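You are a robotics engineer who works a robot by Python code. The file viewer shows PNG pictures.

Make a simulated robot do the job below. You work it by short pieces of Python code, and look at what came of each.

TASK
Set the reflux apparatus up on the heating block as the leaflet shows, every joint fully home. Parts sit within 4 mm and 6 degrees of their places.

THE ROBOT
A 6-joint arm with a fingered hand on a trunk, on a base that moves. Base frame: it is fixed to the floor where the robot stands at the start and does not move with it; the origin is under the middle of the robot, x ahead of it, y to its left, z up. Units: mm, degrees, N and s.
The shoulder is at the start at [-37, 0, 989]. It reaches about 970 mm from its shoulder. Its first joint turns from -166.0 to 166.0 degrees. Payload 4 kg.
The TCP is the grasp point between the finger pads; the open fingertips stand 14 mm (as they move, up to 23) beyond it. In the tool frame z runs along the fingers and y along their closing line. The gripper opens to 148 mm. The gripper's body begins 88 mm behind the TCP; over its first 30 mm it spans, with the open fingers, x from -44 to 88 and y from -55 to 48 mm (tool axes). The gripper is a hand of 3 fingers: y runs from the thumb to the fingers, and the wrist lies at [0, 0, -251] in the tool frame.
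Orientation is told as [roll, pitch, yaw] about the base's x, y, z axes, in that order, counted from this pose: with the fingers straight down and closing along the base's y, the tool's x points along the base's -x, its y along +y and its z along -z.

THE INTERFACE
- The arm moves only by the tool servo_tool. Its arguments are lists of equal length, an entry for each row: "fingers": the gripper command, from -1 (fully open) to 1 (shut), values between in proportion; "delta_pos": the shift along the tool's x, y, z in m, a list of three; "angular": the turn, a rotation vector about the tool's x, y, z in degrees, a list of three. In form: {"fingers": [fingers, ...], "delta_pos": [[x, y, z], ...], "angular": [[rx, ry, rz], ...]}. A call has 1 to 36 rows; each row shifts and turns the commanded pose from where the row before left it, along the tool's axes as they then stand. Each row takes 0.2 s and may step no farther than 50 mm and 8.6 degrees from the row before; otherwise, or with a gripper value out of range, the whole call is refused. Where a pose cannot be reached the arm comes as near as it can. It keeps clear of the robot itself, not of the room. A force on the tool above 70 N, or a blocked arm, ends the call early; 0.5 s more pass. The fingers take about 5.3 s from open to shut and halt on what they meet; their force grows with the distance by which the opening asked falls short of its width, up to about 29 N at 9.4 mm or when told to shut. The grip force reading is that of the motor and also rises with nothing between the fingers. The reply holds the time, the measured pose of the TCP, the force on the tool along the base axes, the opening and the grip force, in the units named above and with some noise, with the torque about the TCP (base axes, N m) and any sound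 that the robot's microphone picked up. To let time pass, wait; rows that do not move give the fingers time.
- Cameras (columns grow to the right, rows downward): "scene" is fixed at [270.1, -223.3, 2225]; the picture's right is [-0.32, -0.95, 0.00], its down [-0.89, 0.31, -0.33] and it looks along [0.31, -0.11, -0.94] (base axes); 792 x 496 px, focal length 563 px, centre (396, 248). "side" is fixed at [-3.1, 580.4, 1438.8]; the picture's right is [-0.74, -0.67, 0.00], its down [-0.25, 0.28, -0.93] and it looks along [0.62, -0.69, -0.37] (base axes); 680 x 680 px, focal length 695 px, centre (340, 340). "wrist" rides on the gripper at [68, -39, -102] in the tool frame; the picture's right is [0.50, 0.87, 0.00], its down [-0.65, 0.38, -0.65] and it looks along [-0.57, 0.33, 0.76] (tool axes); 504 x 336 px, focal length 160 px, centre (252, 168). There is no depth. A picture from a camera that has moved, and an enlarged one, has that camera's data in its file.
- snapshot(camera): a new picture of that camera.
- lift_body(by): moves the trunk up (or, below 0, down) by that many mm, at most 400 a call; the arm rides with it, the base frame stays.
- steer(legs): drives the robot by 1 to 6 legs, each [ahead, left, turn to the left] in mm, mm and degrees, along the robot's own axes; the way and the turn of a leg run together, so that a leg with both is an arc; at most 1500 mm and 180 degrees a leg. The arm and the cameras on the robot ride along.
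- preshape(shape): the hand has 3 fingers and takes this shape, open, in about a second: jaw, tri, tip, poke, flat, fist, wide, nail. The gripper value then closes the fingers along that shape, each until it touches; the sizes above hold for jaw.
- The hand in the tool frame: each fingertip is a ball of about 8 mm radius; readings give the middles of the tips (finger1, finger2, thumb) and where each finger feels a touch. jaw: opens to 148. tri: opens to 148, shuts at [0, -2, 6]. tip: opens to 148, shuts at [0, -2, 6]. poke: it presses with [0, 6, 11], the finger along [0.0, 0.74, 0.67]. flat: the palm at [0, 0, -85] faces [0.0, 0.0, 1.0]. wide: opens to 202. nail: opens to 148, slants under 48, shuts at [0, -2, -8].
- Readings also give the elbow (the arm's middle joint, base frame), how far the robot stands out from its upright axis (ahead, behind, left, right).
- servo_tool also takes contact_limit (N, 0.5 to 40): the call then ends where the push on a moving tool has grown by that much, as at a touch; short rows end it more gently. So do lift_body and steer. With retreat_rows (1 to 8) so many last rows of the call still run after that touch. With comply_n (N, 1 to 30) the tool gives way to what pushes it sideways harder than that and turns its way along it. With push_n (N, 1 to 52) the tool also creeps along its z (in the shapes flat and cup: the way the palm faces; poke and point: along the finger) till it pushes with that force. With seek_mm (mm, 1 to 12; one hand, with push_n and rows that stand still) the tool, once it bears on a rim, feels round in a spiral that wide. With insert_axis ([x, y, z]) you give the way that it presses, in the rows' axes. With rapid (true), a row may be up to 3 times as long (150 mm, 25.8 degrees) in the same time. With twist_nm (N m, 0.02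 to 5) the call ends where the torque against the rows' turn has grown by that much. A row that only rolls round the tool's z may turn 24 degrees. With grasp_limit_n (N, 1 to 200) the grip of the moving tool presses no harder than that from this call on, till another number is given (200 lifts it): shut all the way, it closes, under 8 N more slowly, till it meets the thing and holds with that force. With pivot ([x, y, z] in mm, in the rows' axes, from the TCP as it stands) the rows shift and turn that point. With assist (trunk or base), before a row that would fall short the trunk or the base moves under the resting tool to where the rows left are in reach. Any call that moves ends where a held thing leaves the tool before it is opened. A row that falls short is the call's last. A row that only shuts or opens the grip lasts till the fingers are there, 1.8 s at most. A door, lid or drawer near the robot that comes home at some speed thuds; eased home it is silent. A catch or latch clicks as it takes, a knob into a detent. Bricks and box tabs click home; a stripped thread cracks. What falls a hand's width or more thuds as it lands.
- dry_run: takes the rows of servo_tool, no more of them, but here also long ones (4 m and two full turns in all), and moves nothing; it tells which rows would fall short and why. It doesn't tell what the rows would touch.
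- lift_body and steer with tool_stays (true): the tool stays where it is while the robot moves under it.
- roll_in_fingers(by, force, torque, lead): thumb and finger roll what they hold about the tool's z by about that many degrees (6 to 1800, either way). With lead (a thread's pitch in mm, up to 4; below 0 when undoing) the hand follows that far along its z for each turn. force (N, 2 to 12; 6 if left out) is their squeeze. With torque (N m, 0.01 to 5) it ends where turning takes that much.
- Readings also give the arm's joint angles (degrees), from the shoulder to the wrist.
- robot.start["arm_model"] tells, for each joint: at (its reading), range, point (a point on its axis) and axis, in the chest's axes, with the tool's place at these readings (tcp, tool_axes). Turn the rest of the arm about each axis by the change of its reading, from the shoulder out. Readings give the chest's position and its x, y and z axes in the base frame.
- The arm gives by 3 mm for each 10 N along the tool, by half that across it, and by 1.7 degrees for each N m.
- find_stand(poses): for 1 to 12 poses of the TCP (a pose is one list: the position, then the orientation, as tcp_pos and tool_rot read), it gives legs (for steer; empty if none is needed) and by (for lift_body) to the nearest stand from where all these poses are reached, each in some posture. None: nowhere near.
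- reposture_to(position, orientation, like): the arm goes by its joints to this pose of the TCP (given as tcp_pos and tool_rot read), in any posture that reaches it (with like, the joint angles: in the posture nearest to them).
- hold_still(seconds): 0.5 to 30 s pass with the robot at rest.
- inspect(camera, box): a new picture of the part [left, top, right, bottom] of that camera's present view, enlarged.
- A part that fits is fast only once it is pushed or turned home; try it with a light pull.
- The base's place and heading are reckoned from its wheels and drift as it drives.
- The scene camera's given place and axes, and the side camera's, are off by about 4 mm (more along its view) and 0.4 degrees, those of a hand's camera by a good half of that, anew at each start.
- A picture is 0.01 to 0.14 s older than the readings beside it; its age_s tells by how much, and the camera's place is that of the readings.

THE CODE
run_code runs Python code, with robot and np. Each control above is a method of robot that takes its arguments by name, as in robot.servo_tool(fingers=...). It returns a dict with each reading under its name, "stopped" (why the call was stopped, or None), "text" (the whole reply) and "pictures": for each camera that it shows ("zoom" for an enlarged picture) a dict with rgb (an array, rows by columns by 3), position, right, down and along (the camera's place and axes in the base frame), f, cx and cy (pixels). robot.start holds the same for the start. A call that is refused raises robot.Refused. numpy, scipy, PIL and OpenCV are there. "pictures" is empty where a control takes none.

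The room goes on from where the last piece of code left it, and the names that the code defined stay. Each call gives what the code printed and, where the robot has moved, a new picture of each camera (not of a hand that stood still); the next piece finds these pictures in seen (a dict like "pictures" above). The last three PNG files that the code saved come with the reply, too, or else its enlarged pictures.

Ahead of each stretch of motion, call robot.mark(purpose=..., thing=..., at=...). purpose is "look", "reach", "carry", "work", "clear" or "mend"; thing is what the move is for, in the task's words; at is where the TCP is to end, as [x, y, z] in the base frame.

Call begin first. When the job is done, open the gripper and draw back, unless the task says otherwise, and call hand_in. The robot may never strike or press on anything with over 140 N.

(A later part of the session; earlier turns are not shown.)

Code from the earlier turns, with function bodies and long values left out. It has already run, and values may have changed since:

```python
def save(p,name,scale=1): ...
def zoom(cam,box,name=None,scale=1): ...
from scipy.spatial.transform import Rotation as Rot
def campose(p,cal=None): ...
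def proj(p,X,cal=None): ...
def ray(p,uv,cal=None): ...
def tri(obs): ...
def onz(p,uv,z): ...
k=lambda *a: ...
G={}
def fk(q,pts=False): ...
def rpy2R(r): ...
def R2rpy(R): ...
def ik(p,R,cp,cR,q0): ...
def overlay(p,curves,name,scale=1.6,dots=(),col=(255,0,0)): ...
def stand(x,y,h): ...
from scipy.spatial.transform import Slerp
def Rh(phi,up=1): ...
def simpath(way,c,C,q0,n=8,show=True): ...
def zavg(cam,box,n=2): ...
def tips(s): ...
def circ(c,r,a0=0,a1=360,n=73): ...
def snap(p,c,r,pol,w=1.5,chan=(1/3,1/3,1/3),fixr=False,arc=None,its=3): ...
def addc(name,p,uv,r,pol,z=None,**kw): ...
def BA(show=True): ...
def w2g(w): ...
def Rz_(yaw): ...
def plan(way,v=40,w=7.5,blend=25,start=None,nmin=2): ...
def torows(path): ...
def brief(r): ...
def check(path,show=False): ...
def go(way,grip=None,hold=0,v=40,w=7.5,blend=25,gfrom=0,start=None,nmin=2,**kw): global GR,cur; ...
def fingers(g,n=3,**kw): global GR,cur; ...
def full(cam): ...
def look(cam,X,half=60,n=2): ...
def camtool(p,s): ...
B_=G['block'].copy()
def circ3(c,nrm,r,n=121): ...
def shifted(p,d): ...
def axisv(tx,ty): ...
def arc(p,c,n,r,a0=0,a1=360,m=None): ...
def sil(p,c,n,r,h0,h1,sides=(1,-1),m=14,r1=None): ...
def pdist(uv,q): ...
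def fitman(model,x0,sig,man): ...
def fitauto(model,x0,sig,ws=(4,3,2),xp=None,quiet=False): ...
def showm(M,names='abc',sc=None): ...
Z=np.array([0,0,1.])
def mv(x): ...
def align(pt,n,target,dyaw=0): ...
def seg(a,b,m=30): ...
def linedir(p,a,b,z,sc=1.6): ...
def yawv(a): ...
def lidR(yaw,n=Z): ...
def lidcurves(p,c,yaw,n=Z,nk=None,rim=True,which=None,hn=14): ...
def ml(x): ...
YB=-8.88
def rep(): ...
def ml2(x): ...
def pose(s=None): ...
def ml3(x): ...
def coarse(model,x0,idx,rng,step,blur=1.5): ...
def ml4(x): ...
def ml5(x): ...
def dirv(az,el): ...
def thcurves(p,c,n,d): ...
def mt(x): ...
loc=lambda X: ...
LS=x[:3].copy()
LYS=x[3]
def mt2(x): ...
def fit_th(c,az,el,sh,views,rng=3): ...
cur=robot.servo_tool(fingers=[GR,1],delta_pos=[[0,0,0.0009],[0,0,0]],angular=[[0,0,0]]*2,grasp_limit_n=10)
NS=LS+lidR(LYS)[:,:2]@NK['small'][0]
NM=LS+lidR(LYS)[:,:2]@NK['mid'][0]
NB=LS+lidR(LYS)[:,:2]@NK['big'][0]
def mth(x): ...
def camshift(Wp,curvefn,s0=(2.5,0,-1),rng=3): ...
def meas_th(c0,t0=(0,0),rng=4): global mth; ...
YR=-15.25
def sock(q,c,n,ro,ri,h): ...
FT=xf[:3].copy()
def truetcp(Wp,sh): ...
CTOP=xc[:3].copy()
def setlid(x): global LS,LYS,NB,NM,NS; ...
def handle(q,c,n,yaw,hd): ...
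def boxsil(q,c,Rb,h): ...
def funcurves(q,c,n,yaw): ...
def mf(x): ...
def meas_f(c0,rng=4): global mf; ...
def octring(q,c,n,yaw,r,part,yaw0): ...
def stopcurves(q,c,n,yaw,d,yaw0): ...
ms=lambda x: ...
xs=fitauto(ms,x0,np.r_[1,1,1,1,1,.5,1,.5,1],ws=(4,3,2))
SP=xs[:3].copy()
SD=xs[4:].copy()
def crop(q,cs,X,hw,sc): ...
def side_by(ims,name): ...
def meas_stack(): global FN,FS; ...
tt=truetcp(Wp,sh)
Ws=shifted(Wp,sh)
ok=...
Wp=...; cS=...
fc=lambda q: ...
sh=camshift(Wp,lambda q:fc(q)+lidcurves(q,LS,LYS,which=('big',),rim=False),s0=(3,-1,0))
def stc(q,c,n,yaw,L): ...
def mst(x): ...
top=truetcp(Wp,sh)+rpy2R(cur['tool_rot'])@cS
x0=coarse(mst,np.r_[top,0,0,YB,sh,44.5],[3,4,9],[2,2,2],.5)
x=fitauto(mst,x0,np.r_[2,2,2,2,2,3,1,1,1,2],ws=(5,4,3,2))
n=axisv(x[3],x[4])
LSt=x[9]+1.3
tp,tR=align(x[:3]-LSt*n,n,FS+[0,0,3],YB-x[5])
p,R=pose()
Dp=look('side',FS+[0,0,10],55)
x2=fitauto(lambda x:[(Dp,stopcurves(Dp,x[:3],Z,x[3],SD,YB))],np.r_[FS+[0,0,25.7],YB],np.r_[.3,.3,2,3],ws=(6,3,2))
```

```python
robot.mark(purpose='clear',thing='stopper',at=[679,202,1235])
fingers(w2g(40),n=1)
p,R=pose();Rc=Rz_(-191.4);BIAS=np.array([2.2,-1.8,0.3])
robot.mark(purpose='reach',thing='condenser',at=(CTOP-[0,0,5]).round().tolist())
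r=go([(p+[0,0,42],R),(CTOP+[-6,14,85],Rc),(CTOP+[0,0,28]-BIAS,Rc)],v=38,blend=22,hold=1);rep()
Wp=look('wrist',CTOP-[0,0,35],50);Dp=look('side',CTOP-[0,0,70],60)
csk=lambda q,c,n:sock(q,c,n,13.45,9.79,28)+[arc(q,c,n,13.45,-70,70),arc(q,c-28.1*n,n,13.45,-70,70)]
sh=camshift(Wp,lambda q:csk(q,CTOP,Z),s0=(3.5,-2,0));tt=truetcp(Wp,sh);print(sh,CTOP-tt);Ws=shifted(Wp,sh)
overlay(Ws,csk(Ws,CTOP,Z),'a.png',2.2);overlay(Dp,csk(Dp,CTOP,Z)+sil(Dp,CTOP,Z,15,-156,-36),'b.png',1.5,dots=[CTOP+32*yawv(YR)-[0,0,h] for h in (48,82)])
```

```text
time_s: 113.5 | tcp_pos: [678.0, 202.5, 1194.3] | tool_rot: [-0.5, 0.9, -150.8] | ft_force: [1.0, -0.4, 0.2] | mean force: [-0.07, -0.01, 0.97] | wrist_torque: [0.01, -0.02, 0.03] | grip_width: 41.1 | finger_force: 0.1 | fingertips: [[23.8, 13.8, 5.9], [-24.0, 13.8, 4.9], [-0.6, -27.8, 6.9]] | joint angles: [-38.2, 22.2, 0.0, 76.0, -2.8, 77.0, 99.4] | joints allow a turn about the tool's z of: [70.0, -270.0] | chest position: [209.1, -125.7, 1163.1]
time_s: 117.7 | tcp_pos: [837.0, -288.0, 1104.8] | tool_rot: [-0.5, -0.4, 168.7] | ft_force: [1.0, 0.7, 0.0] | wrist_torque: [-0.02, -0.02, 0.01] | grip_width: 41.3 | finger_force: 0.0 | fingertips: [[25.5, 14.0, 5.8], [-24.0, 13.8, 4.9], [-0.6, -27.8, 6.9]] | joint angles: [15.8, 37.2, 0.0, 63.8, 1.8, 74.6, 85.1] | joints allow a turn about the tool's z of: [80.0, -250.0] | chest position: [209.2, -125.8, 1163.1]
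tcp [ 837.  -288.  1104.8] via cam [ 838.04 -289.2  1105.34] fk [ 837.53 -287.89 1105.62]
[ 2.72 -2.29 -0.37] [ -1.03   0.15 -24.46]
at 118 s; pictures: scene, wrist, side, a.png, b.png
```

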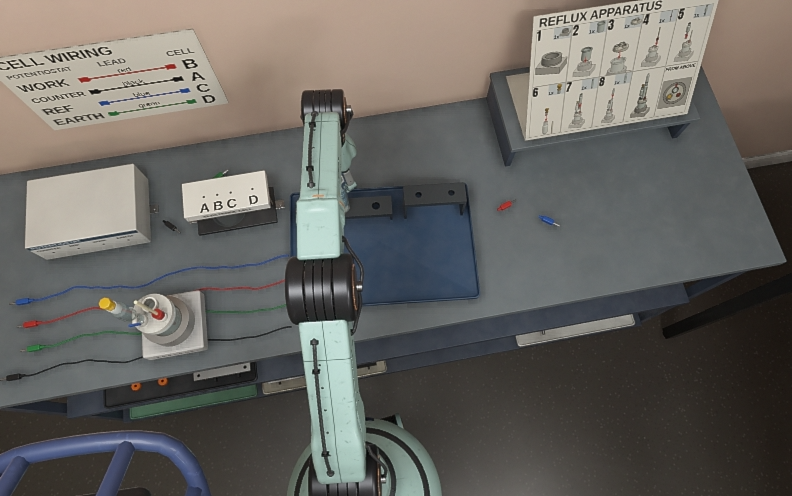

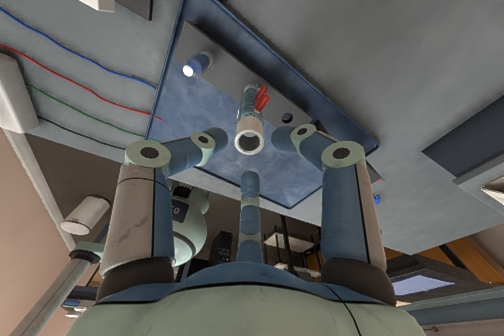

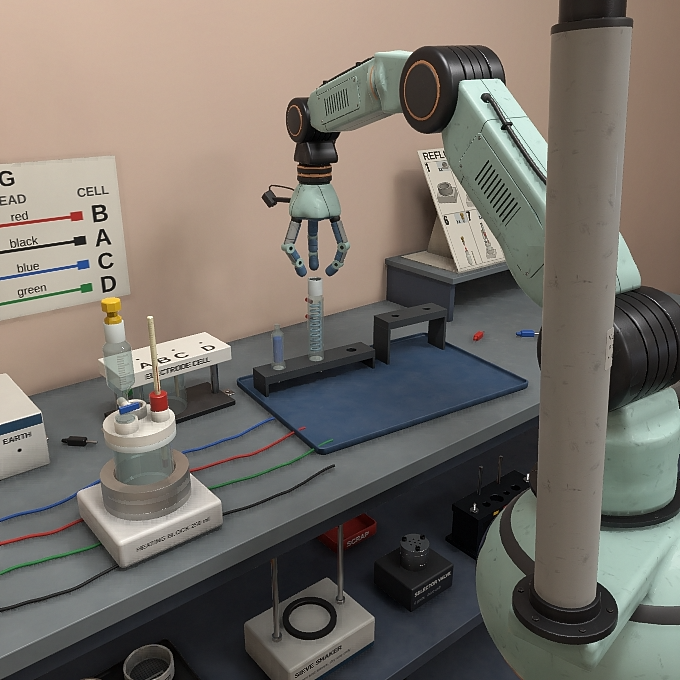

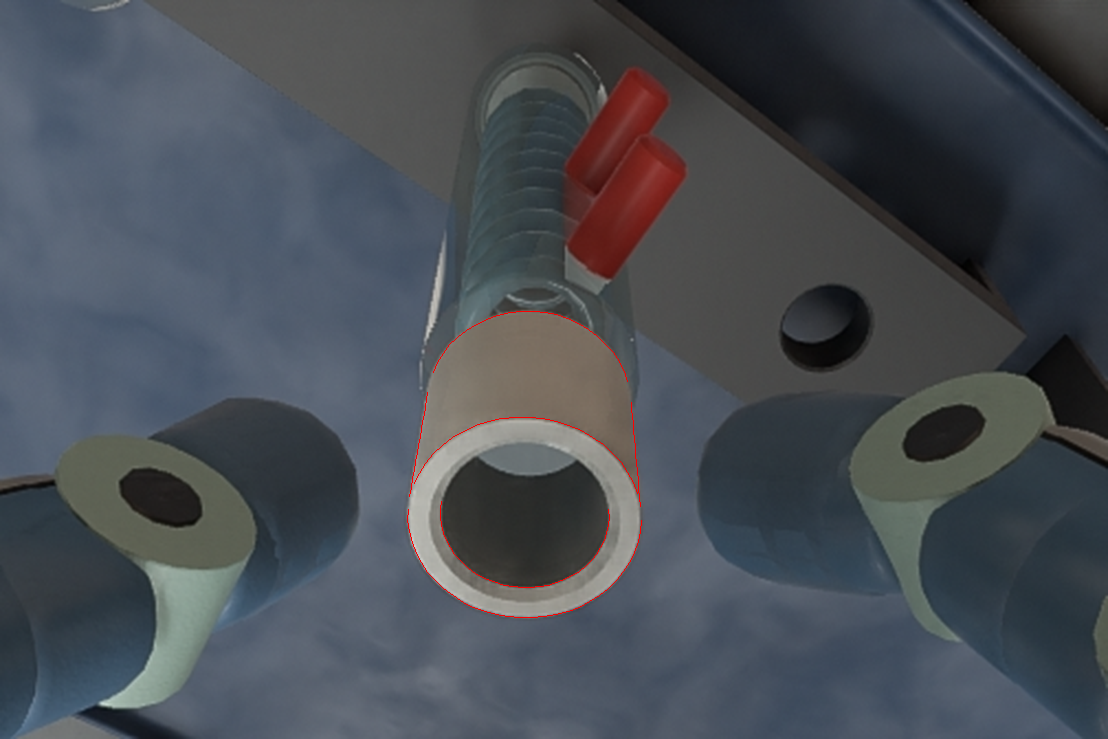

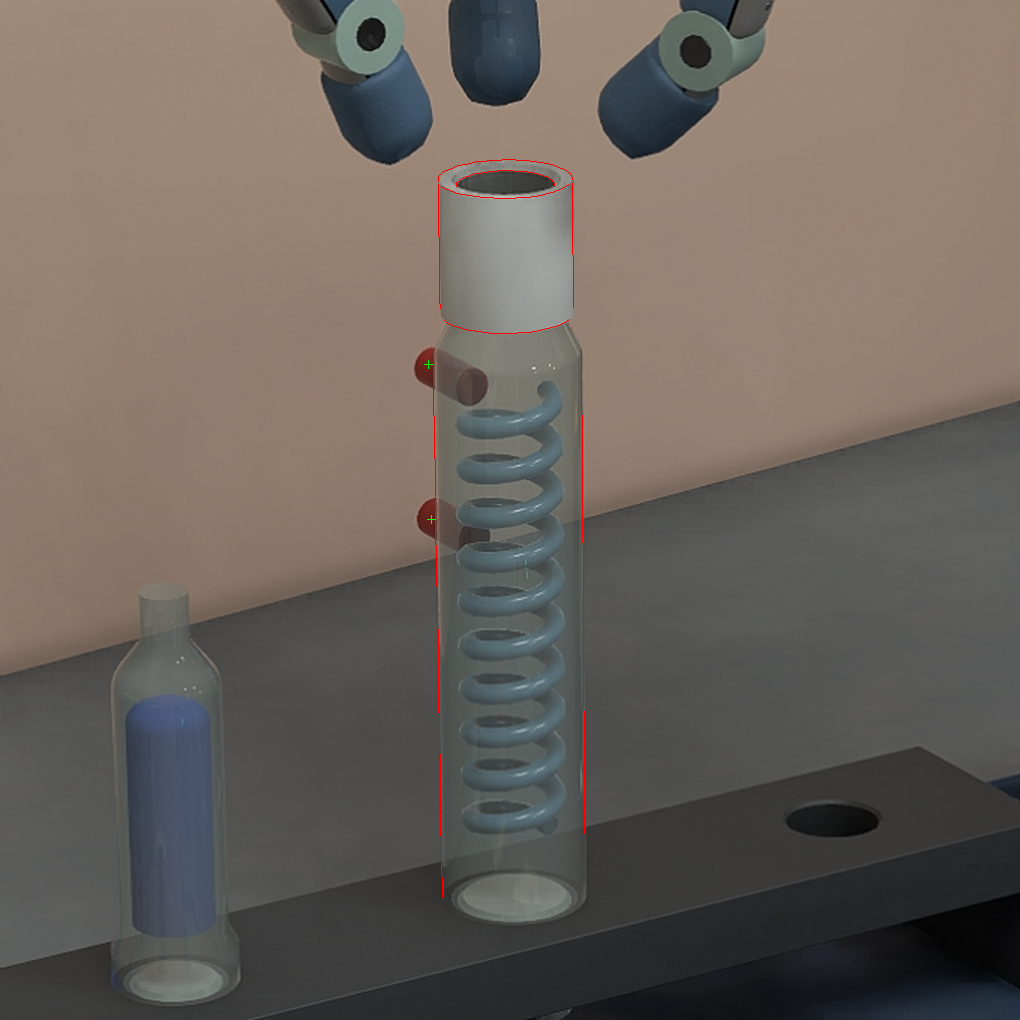

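```python
def barbs(q,c,n,yaw,d):
    a=lidR(yaw,n)[:,0];cs=[]
    for h in d[:2]: cs+=sil(q,c-h*n,a,d[2],17,d[3]-1)+[arc(q,c-h*n+d[3]*a,a,d[2],*((100,260) if q['cam']=='wrist' else (-80,80)),10)]
    return cs
xb=fitauto(lambda x:[(q,barbs(q,CTOP,Z,x[4],x[:4])) for q in (Ws,Dp)],[48.3,82.3,4,31.3,YR],np.r_[1,1,.3,1,2],ws=(6,4,2));BD=xb[:4].copy()
meas_stack()
p,R=pose()
r=go([(p+[-1.3,0,-29],Rc)],v=12,start=(p,R),grip=w2g(37))
Wp=look('wrist',CTOP-[0,0,35],50);Dp=look('side',CTOP-[0,0,70],60)
sh=camshift(Wp,lambda q:csk(q,CTOP,Z),s0=(3.5,-2,0));tt=truetcp(Wp,sh);print(sh,CTOP-tt)
xx=fitauto(lambda x:[(Dp,sil(Dp,x,Z,15,-150,-40,m=40)+barbs(Dp,x,Z,xb[4],BD))],CTOP,np.array([1,1,.01]),ws=(6,3))
Ws=shifted(Wp,sh);overlay(Ws,csk(Ws,CTOP,Z)+barbs(Ws,CTOP,Z,xb[4],BD),'a.png',1.6)
```

```text
auto [ 47.96  81.05   3.92  31.09 -15.  ] sd [0.05 0.06 0.02 0.1  0.09]
auto [ 692.    177.71 1045.38   -8.43] sd [0.04 0.03 0.05 0.12]
auto [ 681.48  201.43 1169.37   -0.28    0.17   -8.83] sd [0.04 0.03 0.04 0.03 0.04 0.25]
funnel top [ -0.33   0.43 123.99] foot [ 0.28  0.06 -0.01]
time_s: 119.0 | tcp_pos: [836.1, -287.0, 1076.9] | tool_rot: [0.1, 0.0, 168.8] | ft_force: [0.0, -0.2, -0.2] | wrist_torque: [0.01, -0.02, 0.03] | grip_width: 36.0 | finger_force: 0.0 | fingertips: [[23.2, 12.5, 5.6], [-23.2, 13.1, 7.0], [-0.2, -25.8, 5.6]] | joint angles: [15.5, 37.7, 0.0, 67.9, 1.2, 69.6, 85.4] | joints allow a turn about the tool's z of: [80.0, -250.0] | chest position: [209.1, -125.7, 1163.1]
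[ 2.03 -2.1  -0.3 ] [ 0.52 -0.52  4.15]
auto [ 839.15 -290.22 1080.51] sd [0.07 0.06 0.01]
at 119 s; pictures: scene, wrist, side, a.png
```

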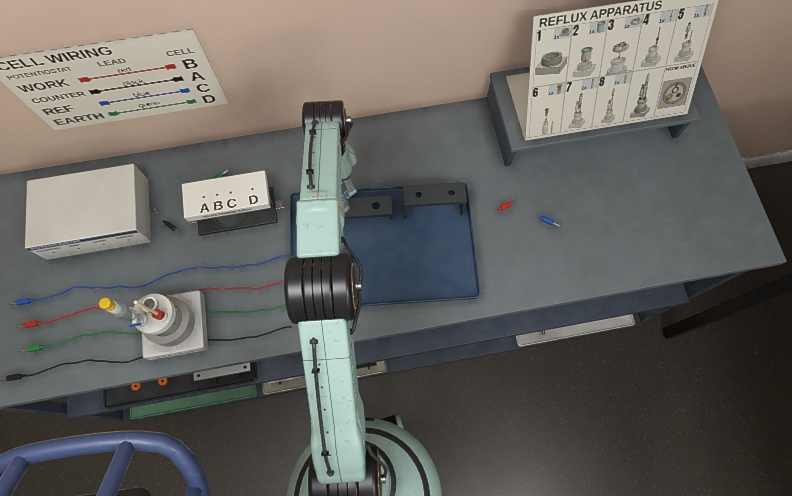

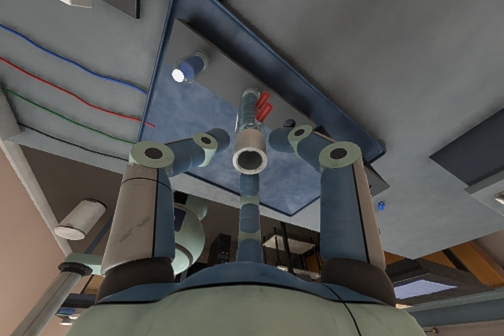

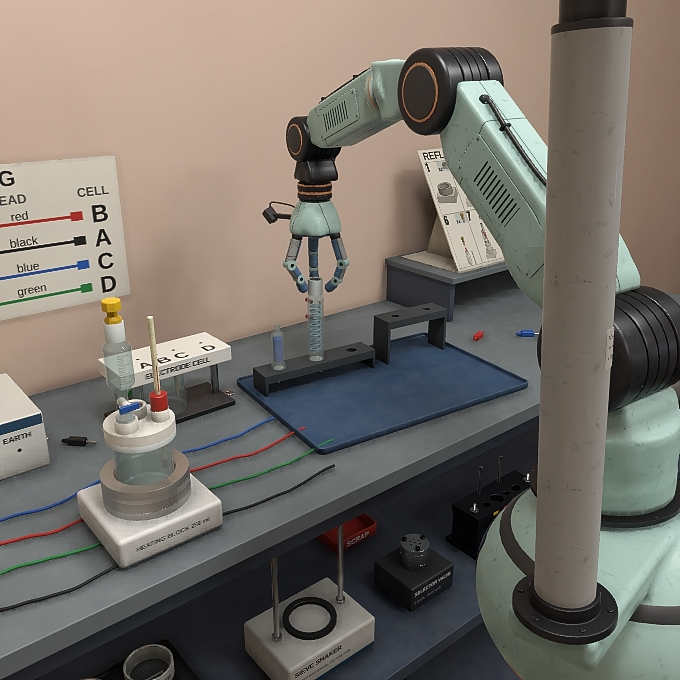

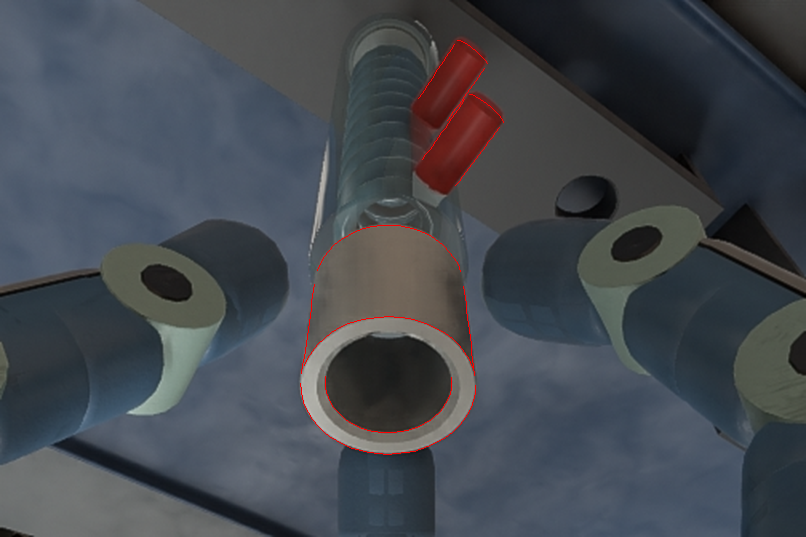

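```python
def ntouch(): return cur['text'].split('touch:')[1].split('\n')[0].count('[')-1 if 'touch:' in cur['text'] else 0
r=fingers(1,n=1,grasp_limit_n=15)
assert ntouch()==3 and 18<cur['grip_width']<28 and cur['finger_force']>8
robot.mark(purpose='carry',thing='condenser',at=(NB+[0,0,152]).round().tolist())
p,R=pose();r=go([(p+[0,0,42],R)],v=6,start=(p,R),contact_limit=6)
Dp=look('side',CTOP-[0,0,55],115);Wp=look('wrist',CTOP-[0,0,15],65)
def concurves(q,c,n,yaw,L):
    cs=sil(q,c,n,12,-L+1,-159)+[arc(q,c-L*n,n,12,-80,80),arc(q,c-156.3*n,n,15,-80,80)]+sil(q,c,n,15,-152,-38,m=30)+barbs(q,c,n,yaw,BD)
    return cs+(csk(q,c,n) if q['cam']=='wrist' else [arc(q,c,n,13.45,90,270),arc(q,c-28.1*n,n,13.45,-70,70)])
rk=lambda q:[arc(q,CTOP-156.3*Z,Z,12.8,-100,100),arc(q,FT-124.2*Z,Z,10.3),seg(G['rackFR']+50*yawv(YR)+10*yawv(YR+90),G['rackFR']+50*yawv(YR)+130*yawv(YR+90))]
sh=camshift(Wp,rk,s0=(2.5,-2,0))
def mc(x):
    n=axisv(x[3],x[4]);Ws=shifted(Wp,x[6:9]);return [(Dp,concurves(Dp,x[:3],n,x[5],x[9])),(Ws,concurves(Ws,x[:3],n,x[5],x[9])+rk(Ws))]
x0=np.r_[truetcp(Wp,sh)+[1.2,0,4.2],0,0,-15,sh,184.5]
Ws=shifted(Wp,sh);m0=lambda x:[(Ws,csk(Ws,x,Z)[:2])];x0[:3]=fitauto(m0,coarse(m0,x0[:3],[0,1],2,.5),np.r_[2,2,.2],quiet=True)
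x0=coarse(mc,x0,[3,4],3,.25);x0=coarse(mc,x0,[5,9],3,.5)
x=fitauto(mc,x0,np.r_[2,2,2,2,2,3,1,1,.5,2],ws=(5,4,3,2));showm(mc(x))
```

```text
time_s: 120.2 | tcp_pos: [836.3, -287.1, 1076.9] | tool_rot: [0.1, 0.0, 168.8] | ft_force: [-1.1, 0.2, 0.7] | mean force: [0.25, -0.29, 0.1] | wrist_torque: [-0.01, -0.03, 0.01] | grip_width: 21.8 | finger_force: 10.4 | fingertips: [[17.2, 10.5, 6.3], [-15.1, 8.8, 4.8], [0.0, -19.0, 6.1]] | touch: [[11.8, 6.7, 5.5], [-10.6, 5.5, 5.3], [1.2, -14.2, 7.0]] | joint angles: [15.5, 37.7, 0.0, 67.9, 1.2, 69.6, 85.4] | joints allow a turn about the tool's z of: [80.0, -250.0] | chest position: [209.2, -125.7, 1163.1]
time_s: 122.6 | tcp_pos: [834.8, -287.2, 1118.5] | tool_rot: [0.1, 0.1, 168.8] | ft_force: [0.4, 0.5, -1.4] | wrist_torque: [-0.01, 0.0, -0.01] | grip_width: 21.4 | finger_force: 14.7 | fingertips: [[17.2, 10.5, 6.3], [-15.1, 8.8, 4.8], [0.0, -19.0, 6.1]] | touch: [[12.3, 8.0, 6.1], [-11.4, 4.9, 5.7], [1.1, -13.8, 5.5]] | joint angles: [15.6, 36.0, 0.0, 63.8, 1.2, 75.3, 85.4] | joints allow a turn about the tool's z of: [80.0, -250.0] | chest position: [209.2, -125.7, 1163.1]
auto [ 839.33 -291.54 1122.63    0.68    0.29  -17.69    3.69   -2.84   -1.02  181.09] sd [0.07 0.06 0.03 0.03 0.02 0.1  0.06 0.07 0.13 0.06]
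at 123 s; pictures: scene, wrist, side, a.png, b.png
```

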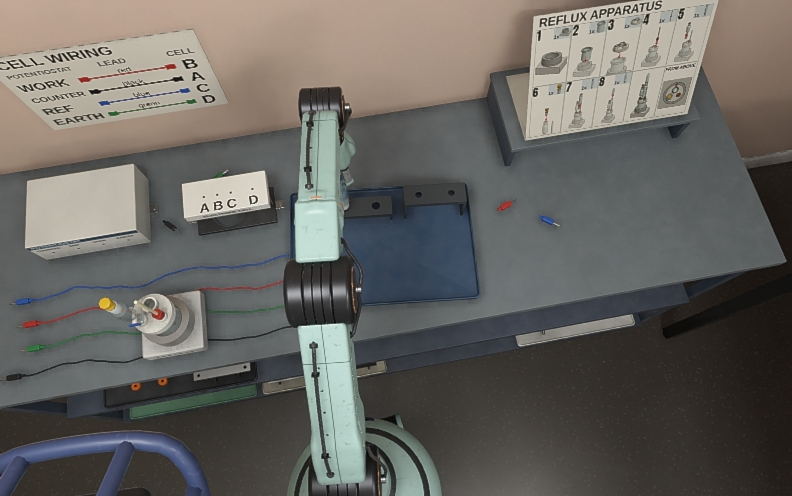

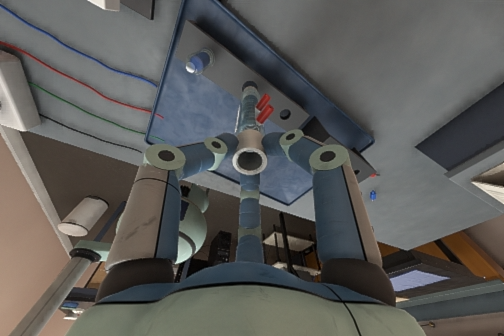

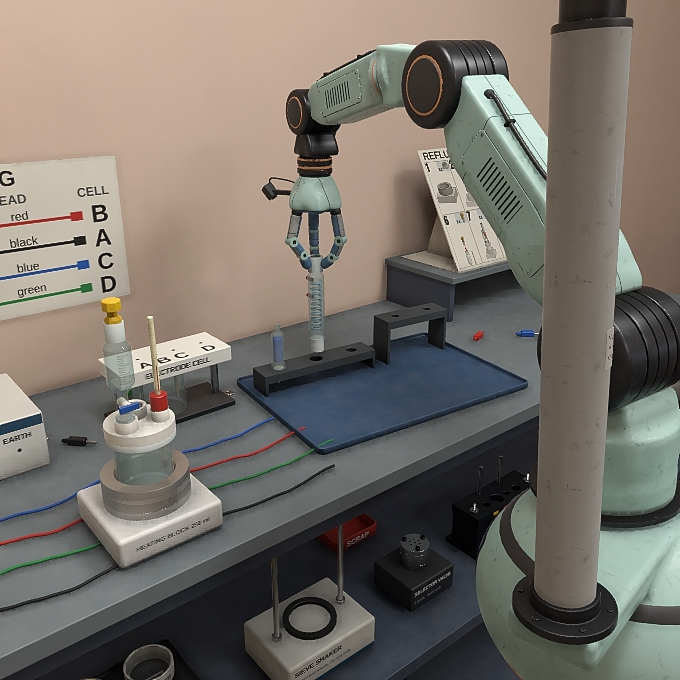

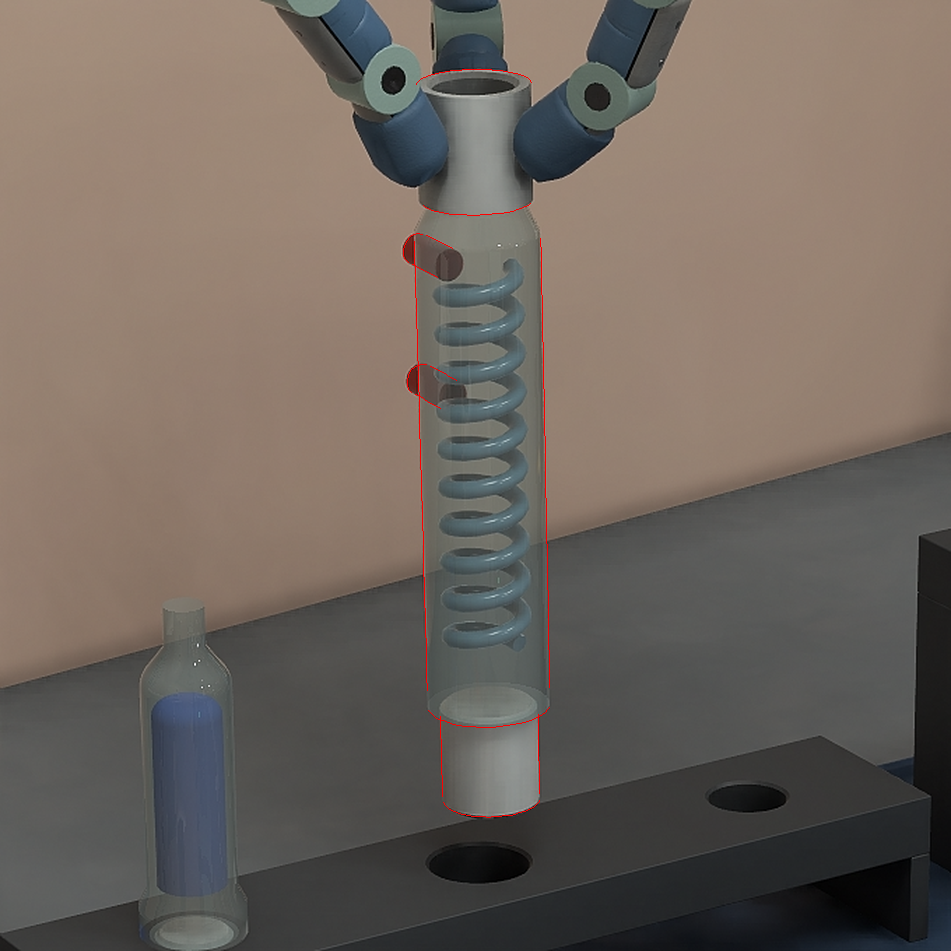

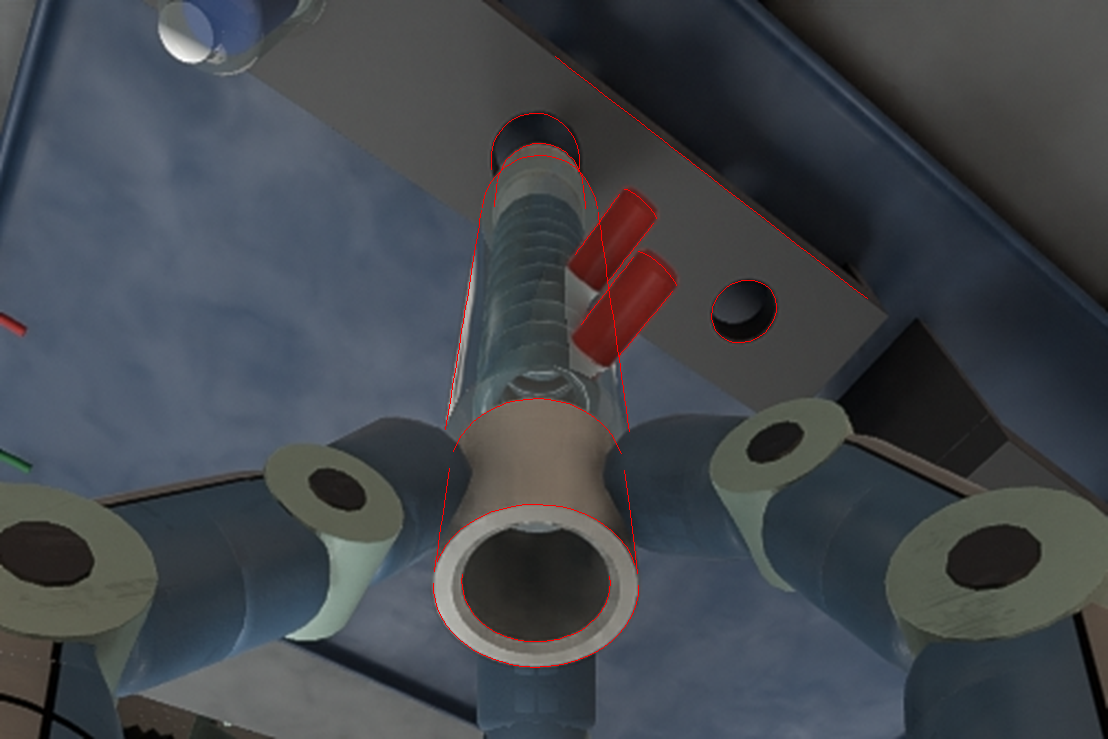

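```python
n=axisv(x[3],x[4]);c=x[:3];tt=truetcp(Wp,x[6:9]);p,R=pose();cC=R.T@(c-tt);LC=182.3
tp,tR=align(c-LC*n,n,NB+[8,-4,9],YB-x[5]);sl=Slerp([0,1],Rot.from_matrix([R,tR]))
way=[([785,-272,1150],sl(.15).as_matrix()),([768,140,1248],sl(.95).as_matrix()),(tp,tR)]
path=plan(way,v=32,blend=30);P_=np.array([q for q,_ in path])
print('clear',[np.hypot(*(P_[:,:2]-X[:2]).T).min().round() for X in (G['dry'],NS,NM)])
r=go(way,v=32,blend=30,hold=1);rep()
def meas_c(c0,rng=2.):
    global mc
    Dp=look('side',c0-[0,0,105],120);Wp=look('wrist',c0-[0,0,70],75);Wz=look('wrist',NB+[0,0,15],30)
    lc=lambda q:[arc(q,NB,Z,16.2,-90,90),arc(q,NB-14*Z,Z,16.2,-60,60),arc(q,LS-14*Z,Z,42.9,-100,100),arc(q,B_,Z,55,-70,70)]+stopcurves(q,FS+25.7*FN,FN,YB,SD,YB)
    sh=camshift(Wp,lc,s0=(3,-1,0))
    def mc(x):
        n=axisv(x[3],x[4]);Ws=shifted(Wp,x[6:9]);W2_=shifted(Wz,x[6:9]);return [(Dp,concurves(Dp,x[:3],n,x[5],181.1)),(Ws,concurves(Ws,x[:3],n,x[5],181.1)+lc(Ws)),(W2_,concurves(W2_,x[:3],n,x[5],181.1)+lc(W2_))]
    top=truetcp(Wp,sh)+rpy2R(cur['tool_rot'])@cC
    x0=coarse(mc,np.r_[top,0,0,YB,sh],[3,4],rng,.25)
    x=fitauto(mc,x0,np.r_[2,2,2,2,2,3,1,1,1],ws=(5,4,3,2));n=axisv(x[3],x[4]);print('tip',x[:3]-LC*n-NB,'top',x[:3]-NB);return x
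x=meas_c(NB+[8,-4,191]);showm(mc(x)[:2])
```

```text
clear [np.float64(78.0), np.float64(39.0), np.float64(40.0)]
time_s: 127.3 | tcp_pos: [713.4, 176.7, 1229.5] | tool_rot: [0.1, 0.7, 177.4] | ft_force: [-0.2, 0.0, -1.2] | wrist_torque: [0.02, -0.01, 0.04] | grip_width: 21.3 | finger_force: 14.6 | fingertips: [[16.8, 8.8, 6.4], [-15.2, 8.2, 5.1], [0.0, -19.0, 6.1]] | touch: [[11.6, 7.4, 6.3], [-10.2, 3.9, 5.4], [1.2, -13.6, 5.9]] | joint angles: [-34.3, 24.4, 0.0, 66.3, -3.3, 84.6, 127.1] | joints allow a turn about the tool's z of: [40.0, -300.0] | chest position: [209.3, -125.6, 1163.1]
tcp [ 713.4  176.7 1229.5] via cam [ 714.74  174.37 1231.65] fk [ 714.14  175.82 1229.44]
auto [ 717.68  173.91 1234.25    0.18    0.63   -9.32    2.69   -1.43   -1.94] sd [0.07 0.05 0.03 0.02 0.02 0.06 0.05 0.04 0.1 ]
tip [ 9.29 -3.45  6.58] top [  9.85  -1.45 188.87]
at 127 s; pictures: scene, wrist, side, a.png, b.png
```

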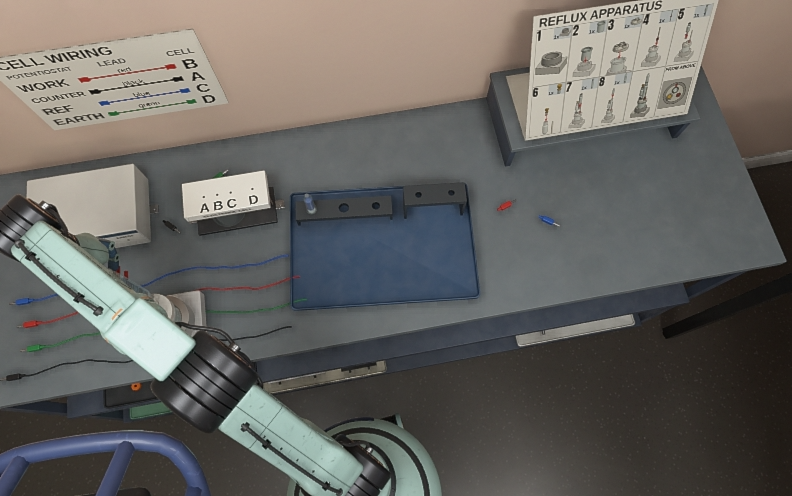

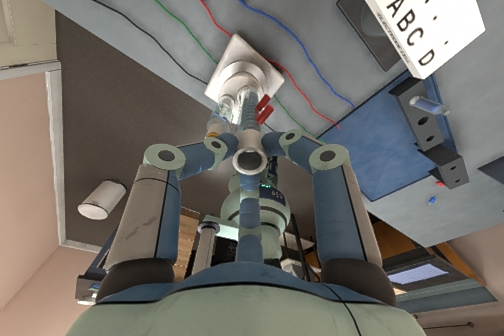

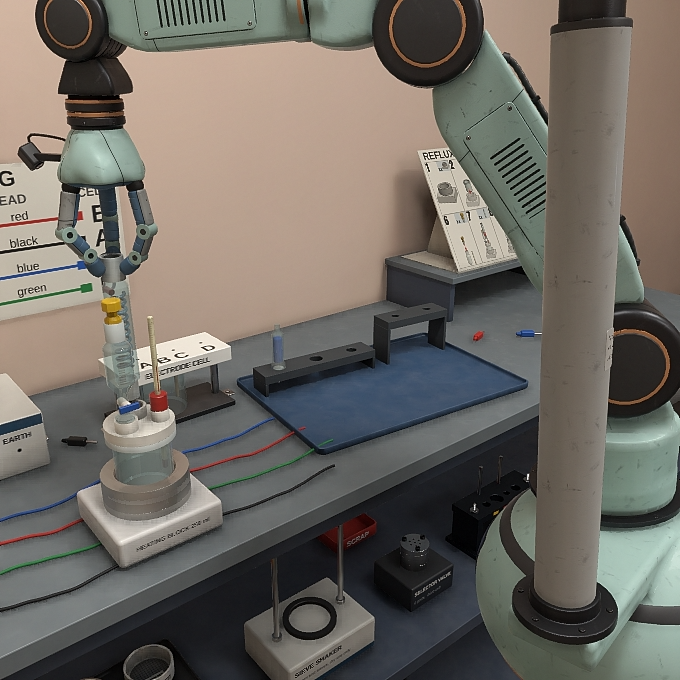

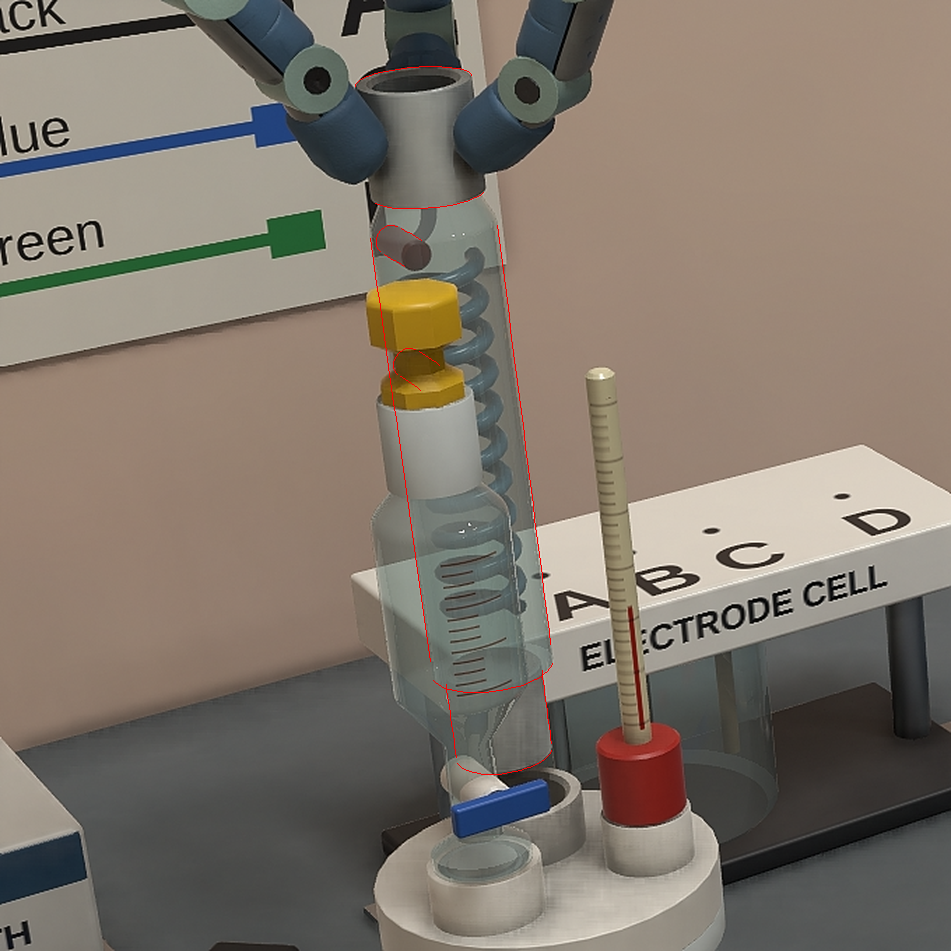

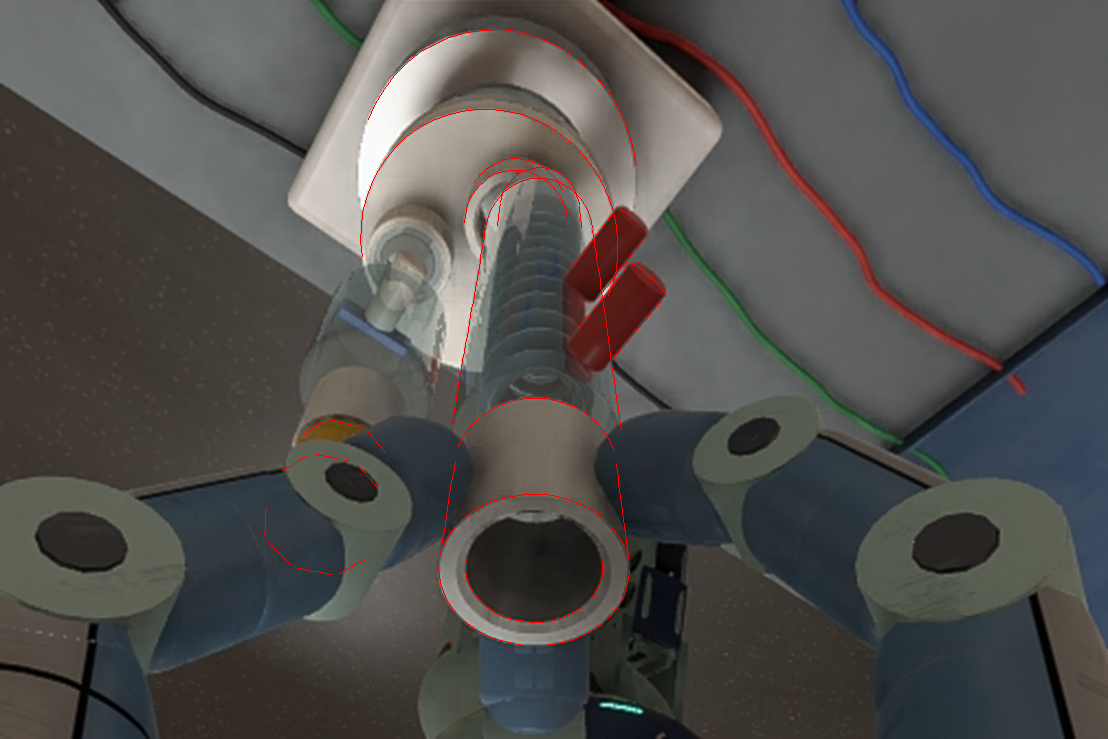

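```python
n=axisv(x[3],x[4]);c=x[:3]
tp,tR=align(c-LC*n,n,NB+[0,0,3.2],YB-x[5])
r=go([(tp,tR)],v=6,w=3,hold=1)
x=meas_c(NB+[0,0,186],1.25)
M=mc(x);side_by([crop(*M[0],NB+[0,0,15],110,3.2),crop(*M[2],NB+[0,0,5],110,3.2)],'a.png')
```

```text
time_s: 128.5 | tcp_pos: [703.1, 179.4, 1226.2] | tool_rot: [-0.4, 1.0, 177.4] | ft_force: [0.1, 0.5, -0.9] | wrist_torque: [-0.01, -0.01, 0.03] | grip_width: 21.4 | finger_force: 14.8 | fingertips: [[16.8, 8.8, 6.4], [-15.2, 8.2, 5.1], [0.0, -19.0, 6.1]] | touch: [[12.7, 6.4, 6.3], [-10.7, 4.2, 4.9], [1.2, -13.3, 6.1]] | joint angles: [-34.9, 22.7, 0.0, 69.4, -3.1, 82.8, 127.8] | joints allow a turn about the tool's z of: [40.0, -300.0] | chest position: [209.2, -125.7, 1163.1]
auto [ 707.67  175.54 1231.46    0.09    0.08   -9.23    3.8    -2.74   -0.4 ] sd [0.07 0.05 0.03 0.02 0.02 0.07 0.04 0.04 0.1 ]
tip [-0.43 -0.06  3.78] top [ -0.16   0.18 186.08]
at 129 s; pictures: scene, wrist, side, a.png
```

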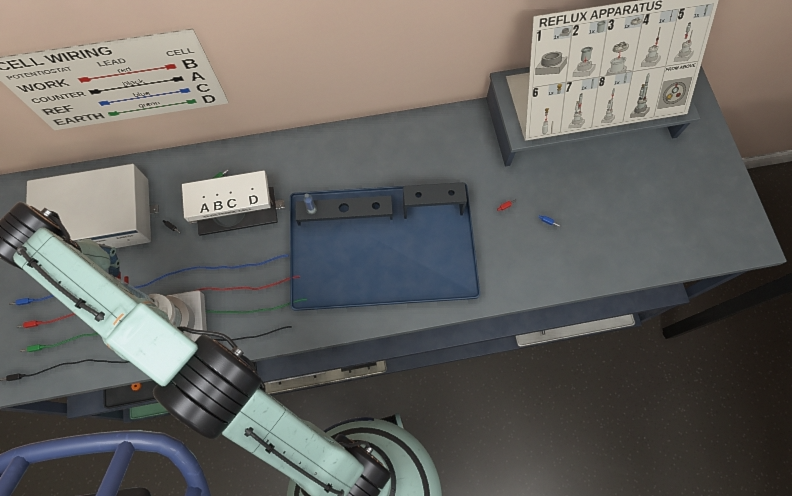

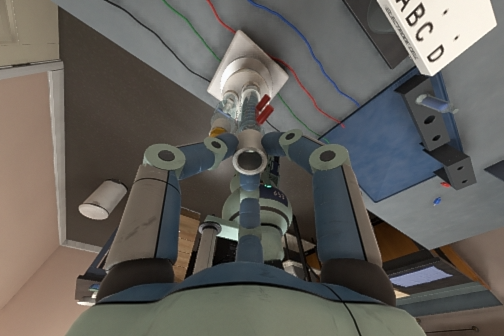

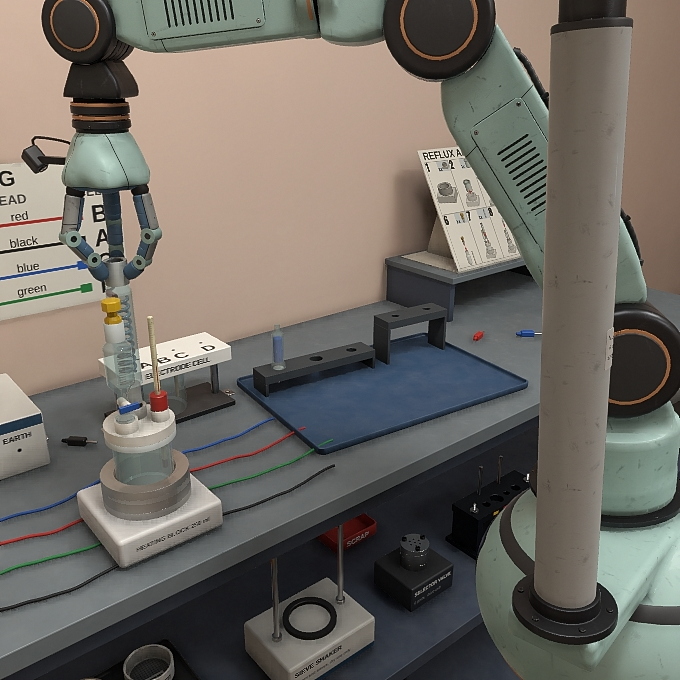

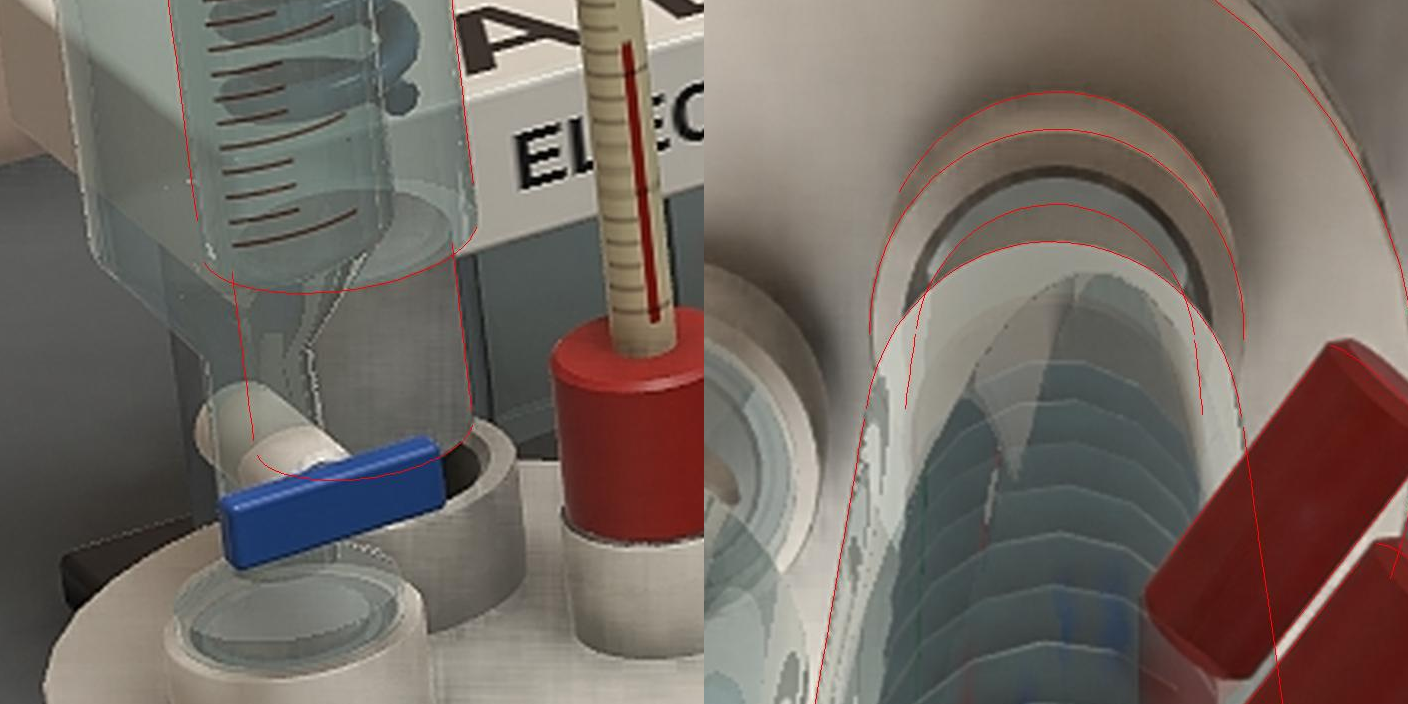

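```python
robot.mark(purpose='work',thing='condenser',at=[704,179,1197])
p,R=pose()
r=go([(p+[0.3,-0.05,-2],R),(p+[0.3,-0.05,-34],R)],v=3.5,blend=1,start=(p,R),contact_limit=7);print(pose()[0]-p)
x=meas_c(NB+[0,0,156],0.75);showm(mc(x)[:2]);CS=x[:3].copy()
DY=G['dry'].copy();Sy=look('scene',DY-[0,0,40],40,n=4);Dy=look('side',DY-[0,0,40],40,n=4)
def drycurves(q,c,n,d):
    return [arc(q,c,n,d[0],85,275,20)]+sil(q,c,n,d[0],-9,-1,m=8)+sil(q,c,n,d[1],-68,-22,m=25)+sil(q,c,n,d[2],-72,-32,m=25)+[arc(q,c-d[3]*n,n,d[2],-75,75),arc(q,c-d[5]*n,n,d[4],-85,85)]
md=lambda x:[(q,drycurves(q,x[:3],Z,x[3:])) for q in (Sy,Dy)]
xd=fitauto(md,np.r_[DY+[0.2,0,0],4.8,10.8,8.2,74.5,12.7,84.4],np.ones(9),ws=(5,3,2));DY=xd[:3].copy();DD=xd[3:].copy()
side_by([crop(q,cs,DY-[0,0,42],170,2) for q,cs in md(xd)],'c.png')
```

```text
time_s: 131.7 | tcp_pos: [704.4, 177.3, 1197.2] | tool_rot: [-0.6, 1.0, 177.8] | ft_force: [0.3, -0.1, 1.6] | wrist_torque: [0.0, 0.0, -0.05] | grip_width: 22.3 | finger_force: 14.6 | fingertips: [[15.9, 10.3, 5.6], [-15.1, 8.9, 4.5], [0.1, -17.8, 6.3]] | touch: [[12.4, 7.7, 6.0], [-11.0, 5.1, 5.8], [1.4, -12.7, 6.0]] | joint angles: [-34.7, 22.8, 0.0, 74.3, -2.9, 77.6, 127.4] | joints allow a turn about the tool's z of: [40.0, -300.0] | chest position: [209.0, -125.8, 1163.1] | stopped in row 12: the force on the tool changed by as much as was asked; the commanded pose now lies on the row's line, as far along as the tool got
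[  0.26  -0.36 -29.89]
auto [ 707.21  175.23 1201.48   -0.19   -0.15   -9.57    3.28   -2.41   -0.83] sd [0.06 0.05 0.04 0.03 0.02 0.07 0.04 0.04 0.11]
tip [ -0.01   0.34 -26.2 ] top [ -0.62  -0.13 156.1 ]
auto [ 860.45 -213.14 1008.5     4.95   10.88    8.4    71.32   13.19   83.16] sd [0.04 0.03 0.1  0.05 0.04 0.03 0.11 0.06 0.13]
at 132 s; pictures: scene, wrist, side, a.png, b.png, c.png
```

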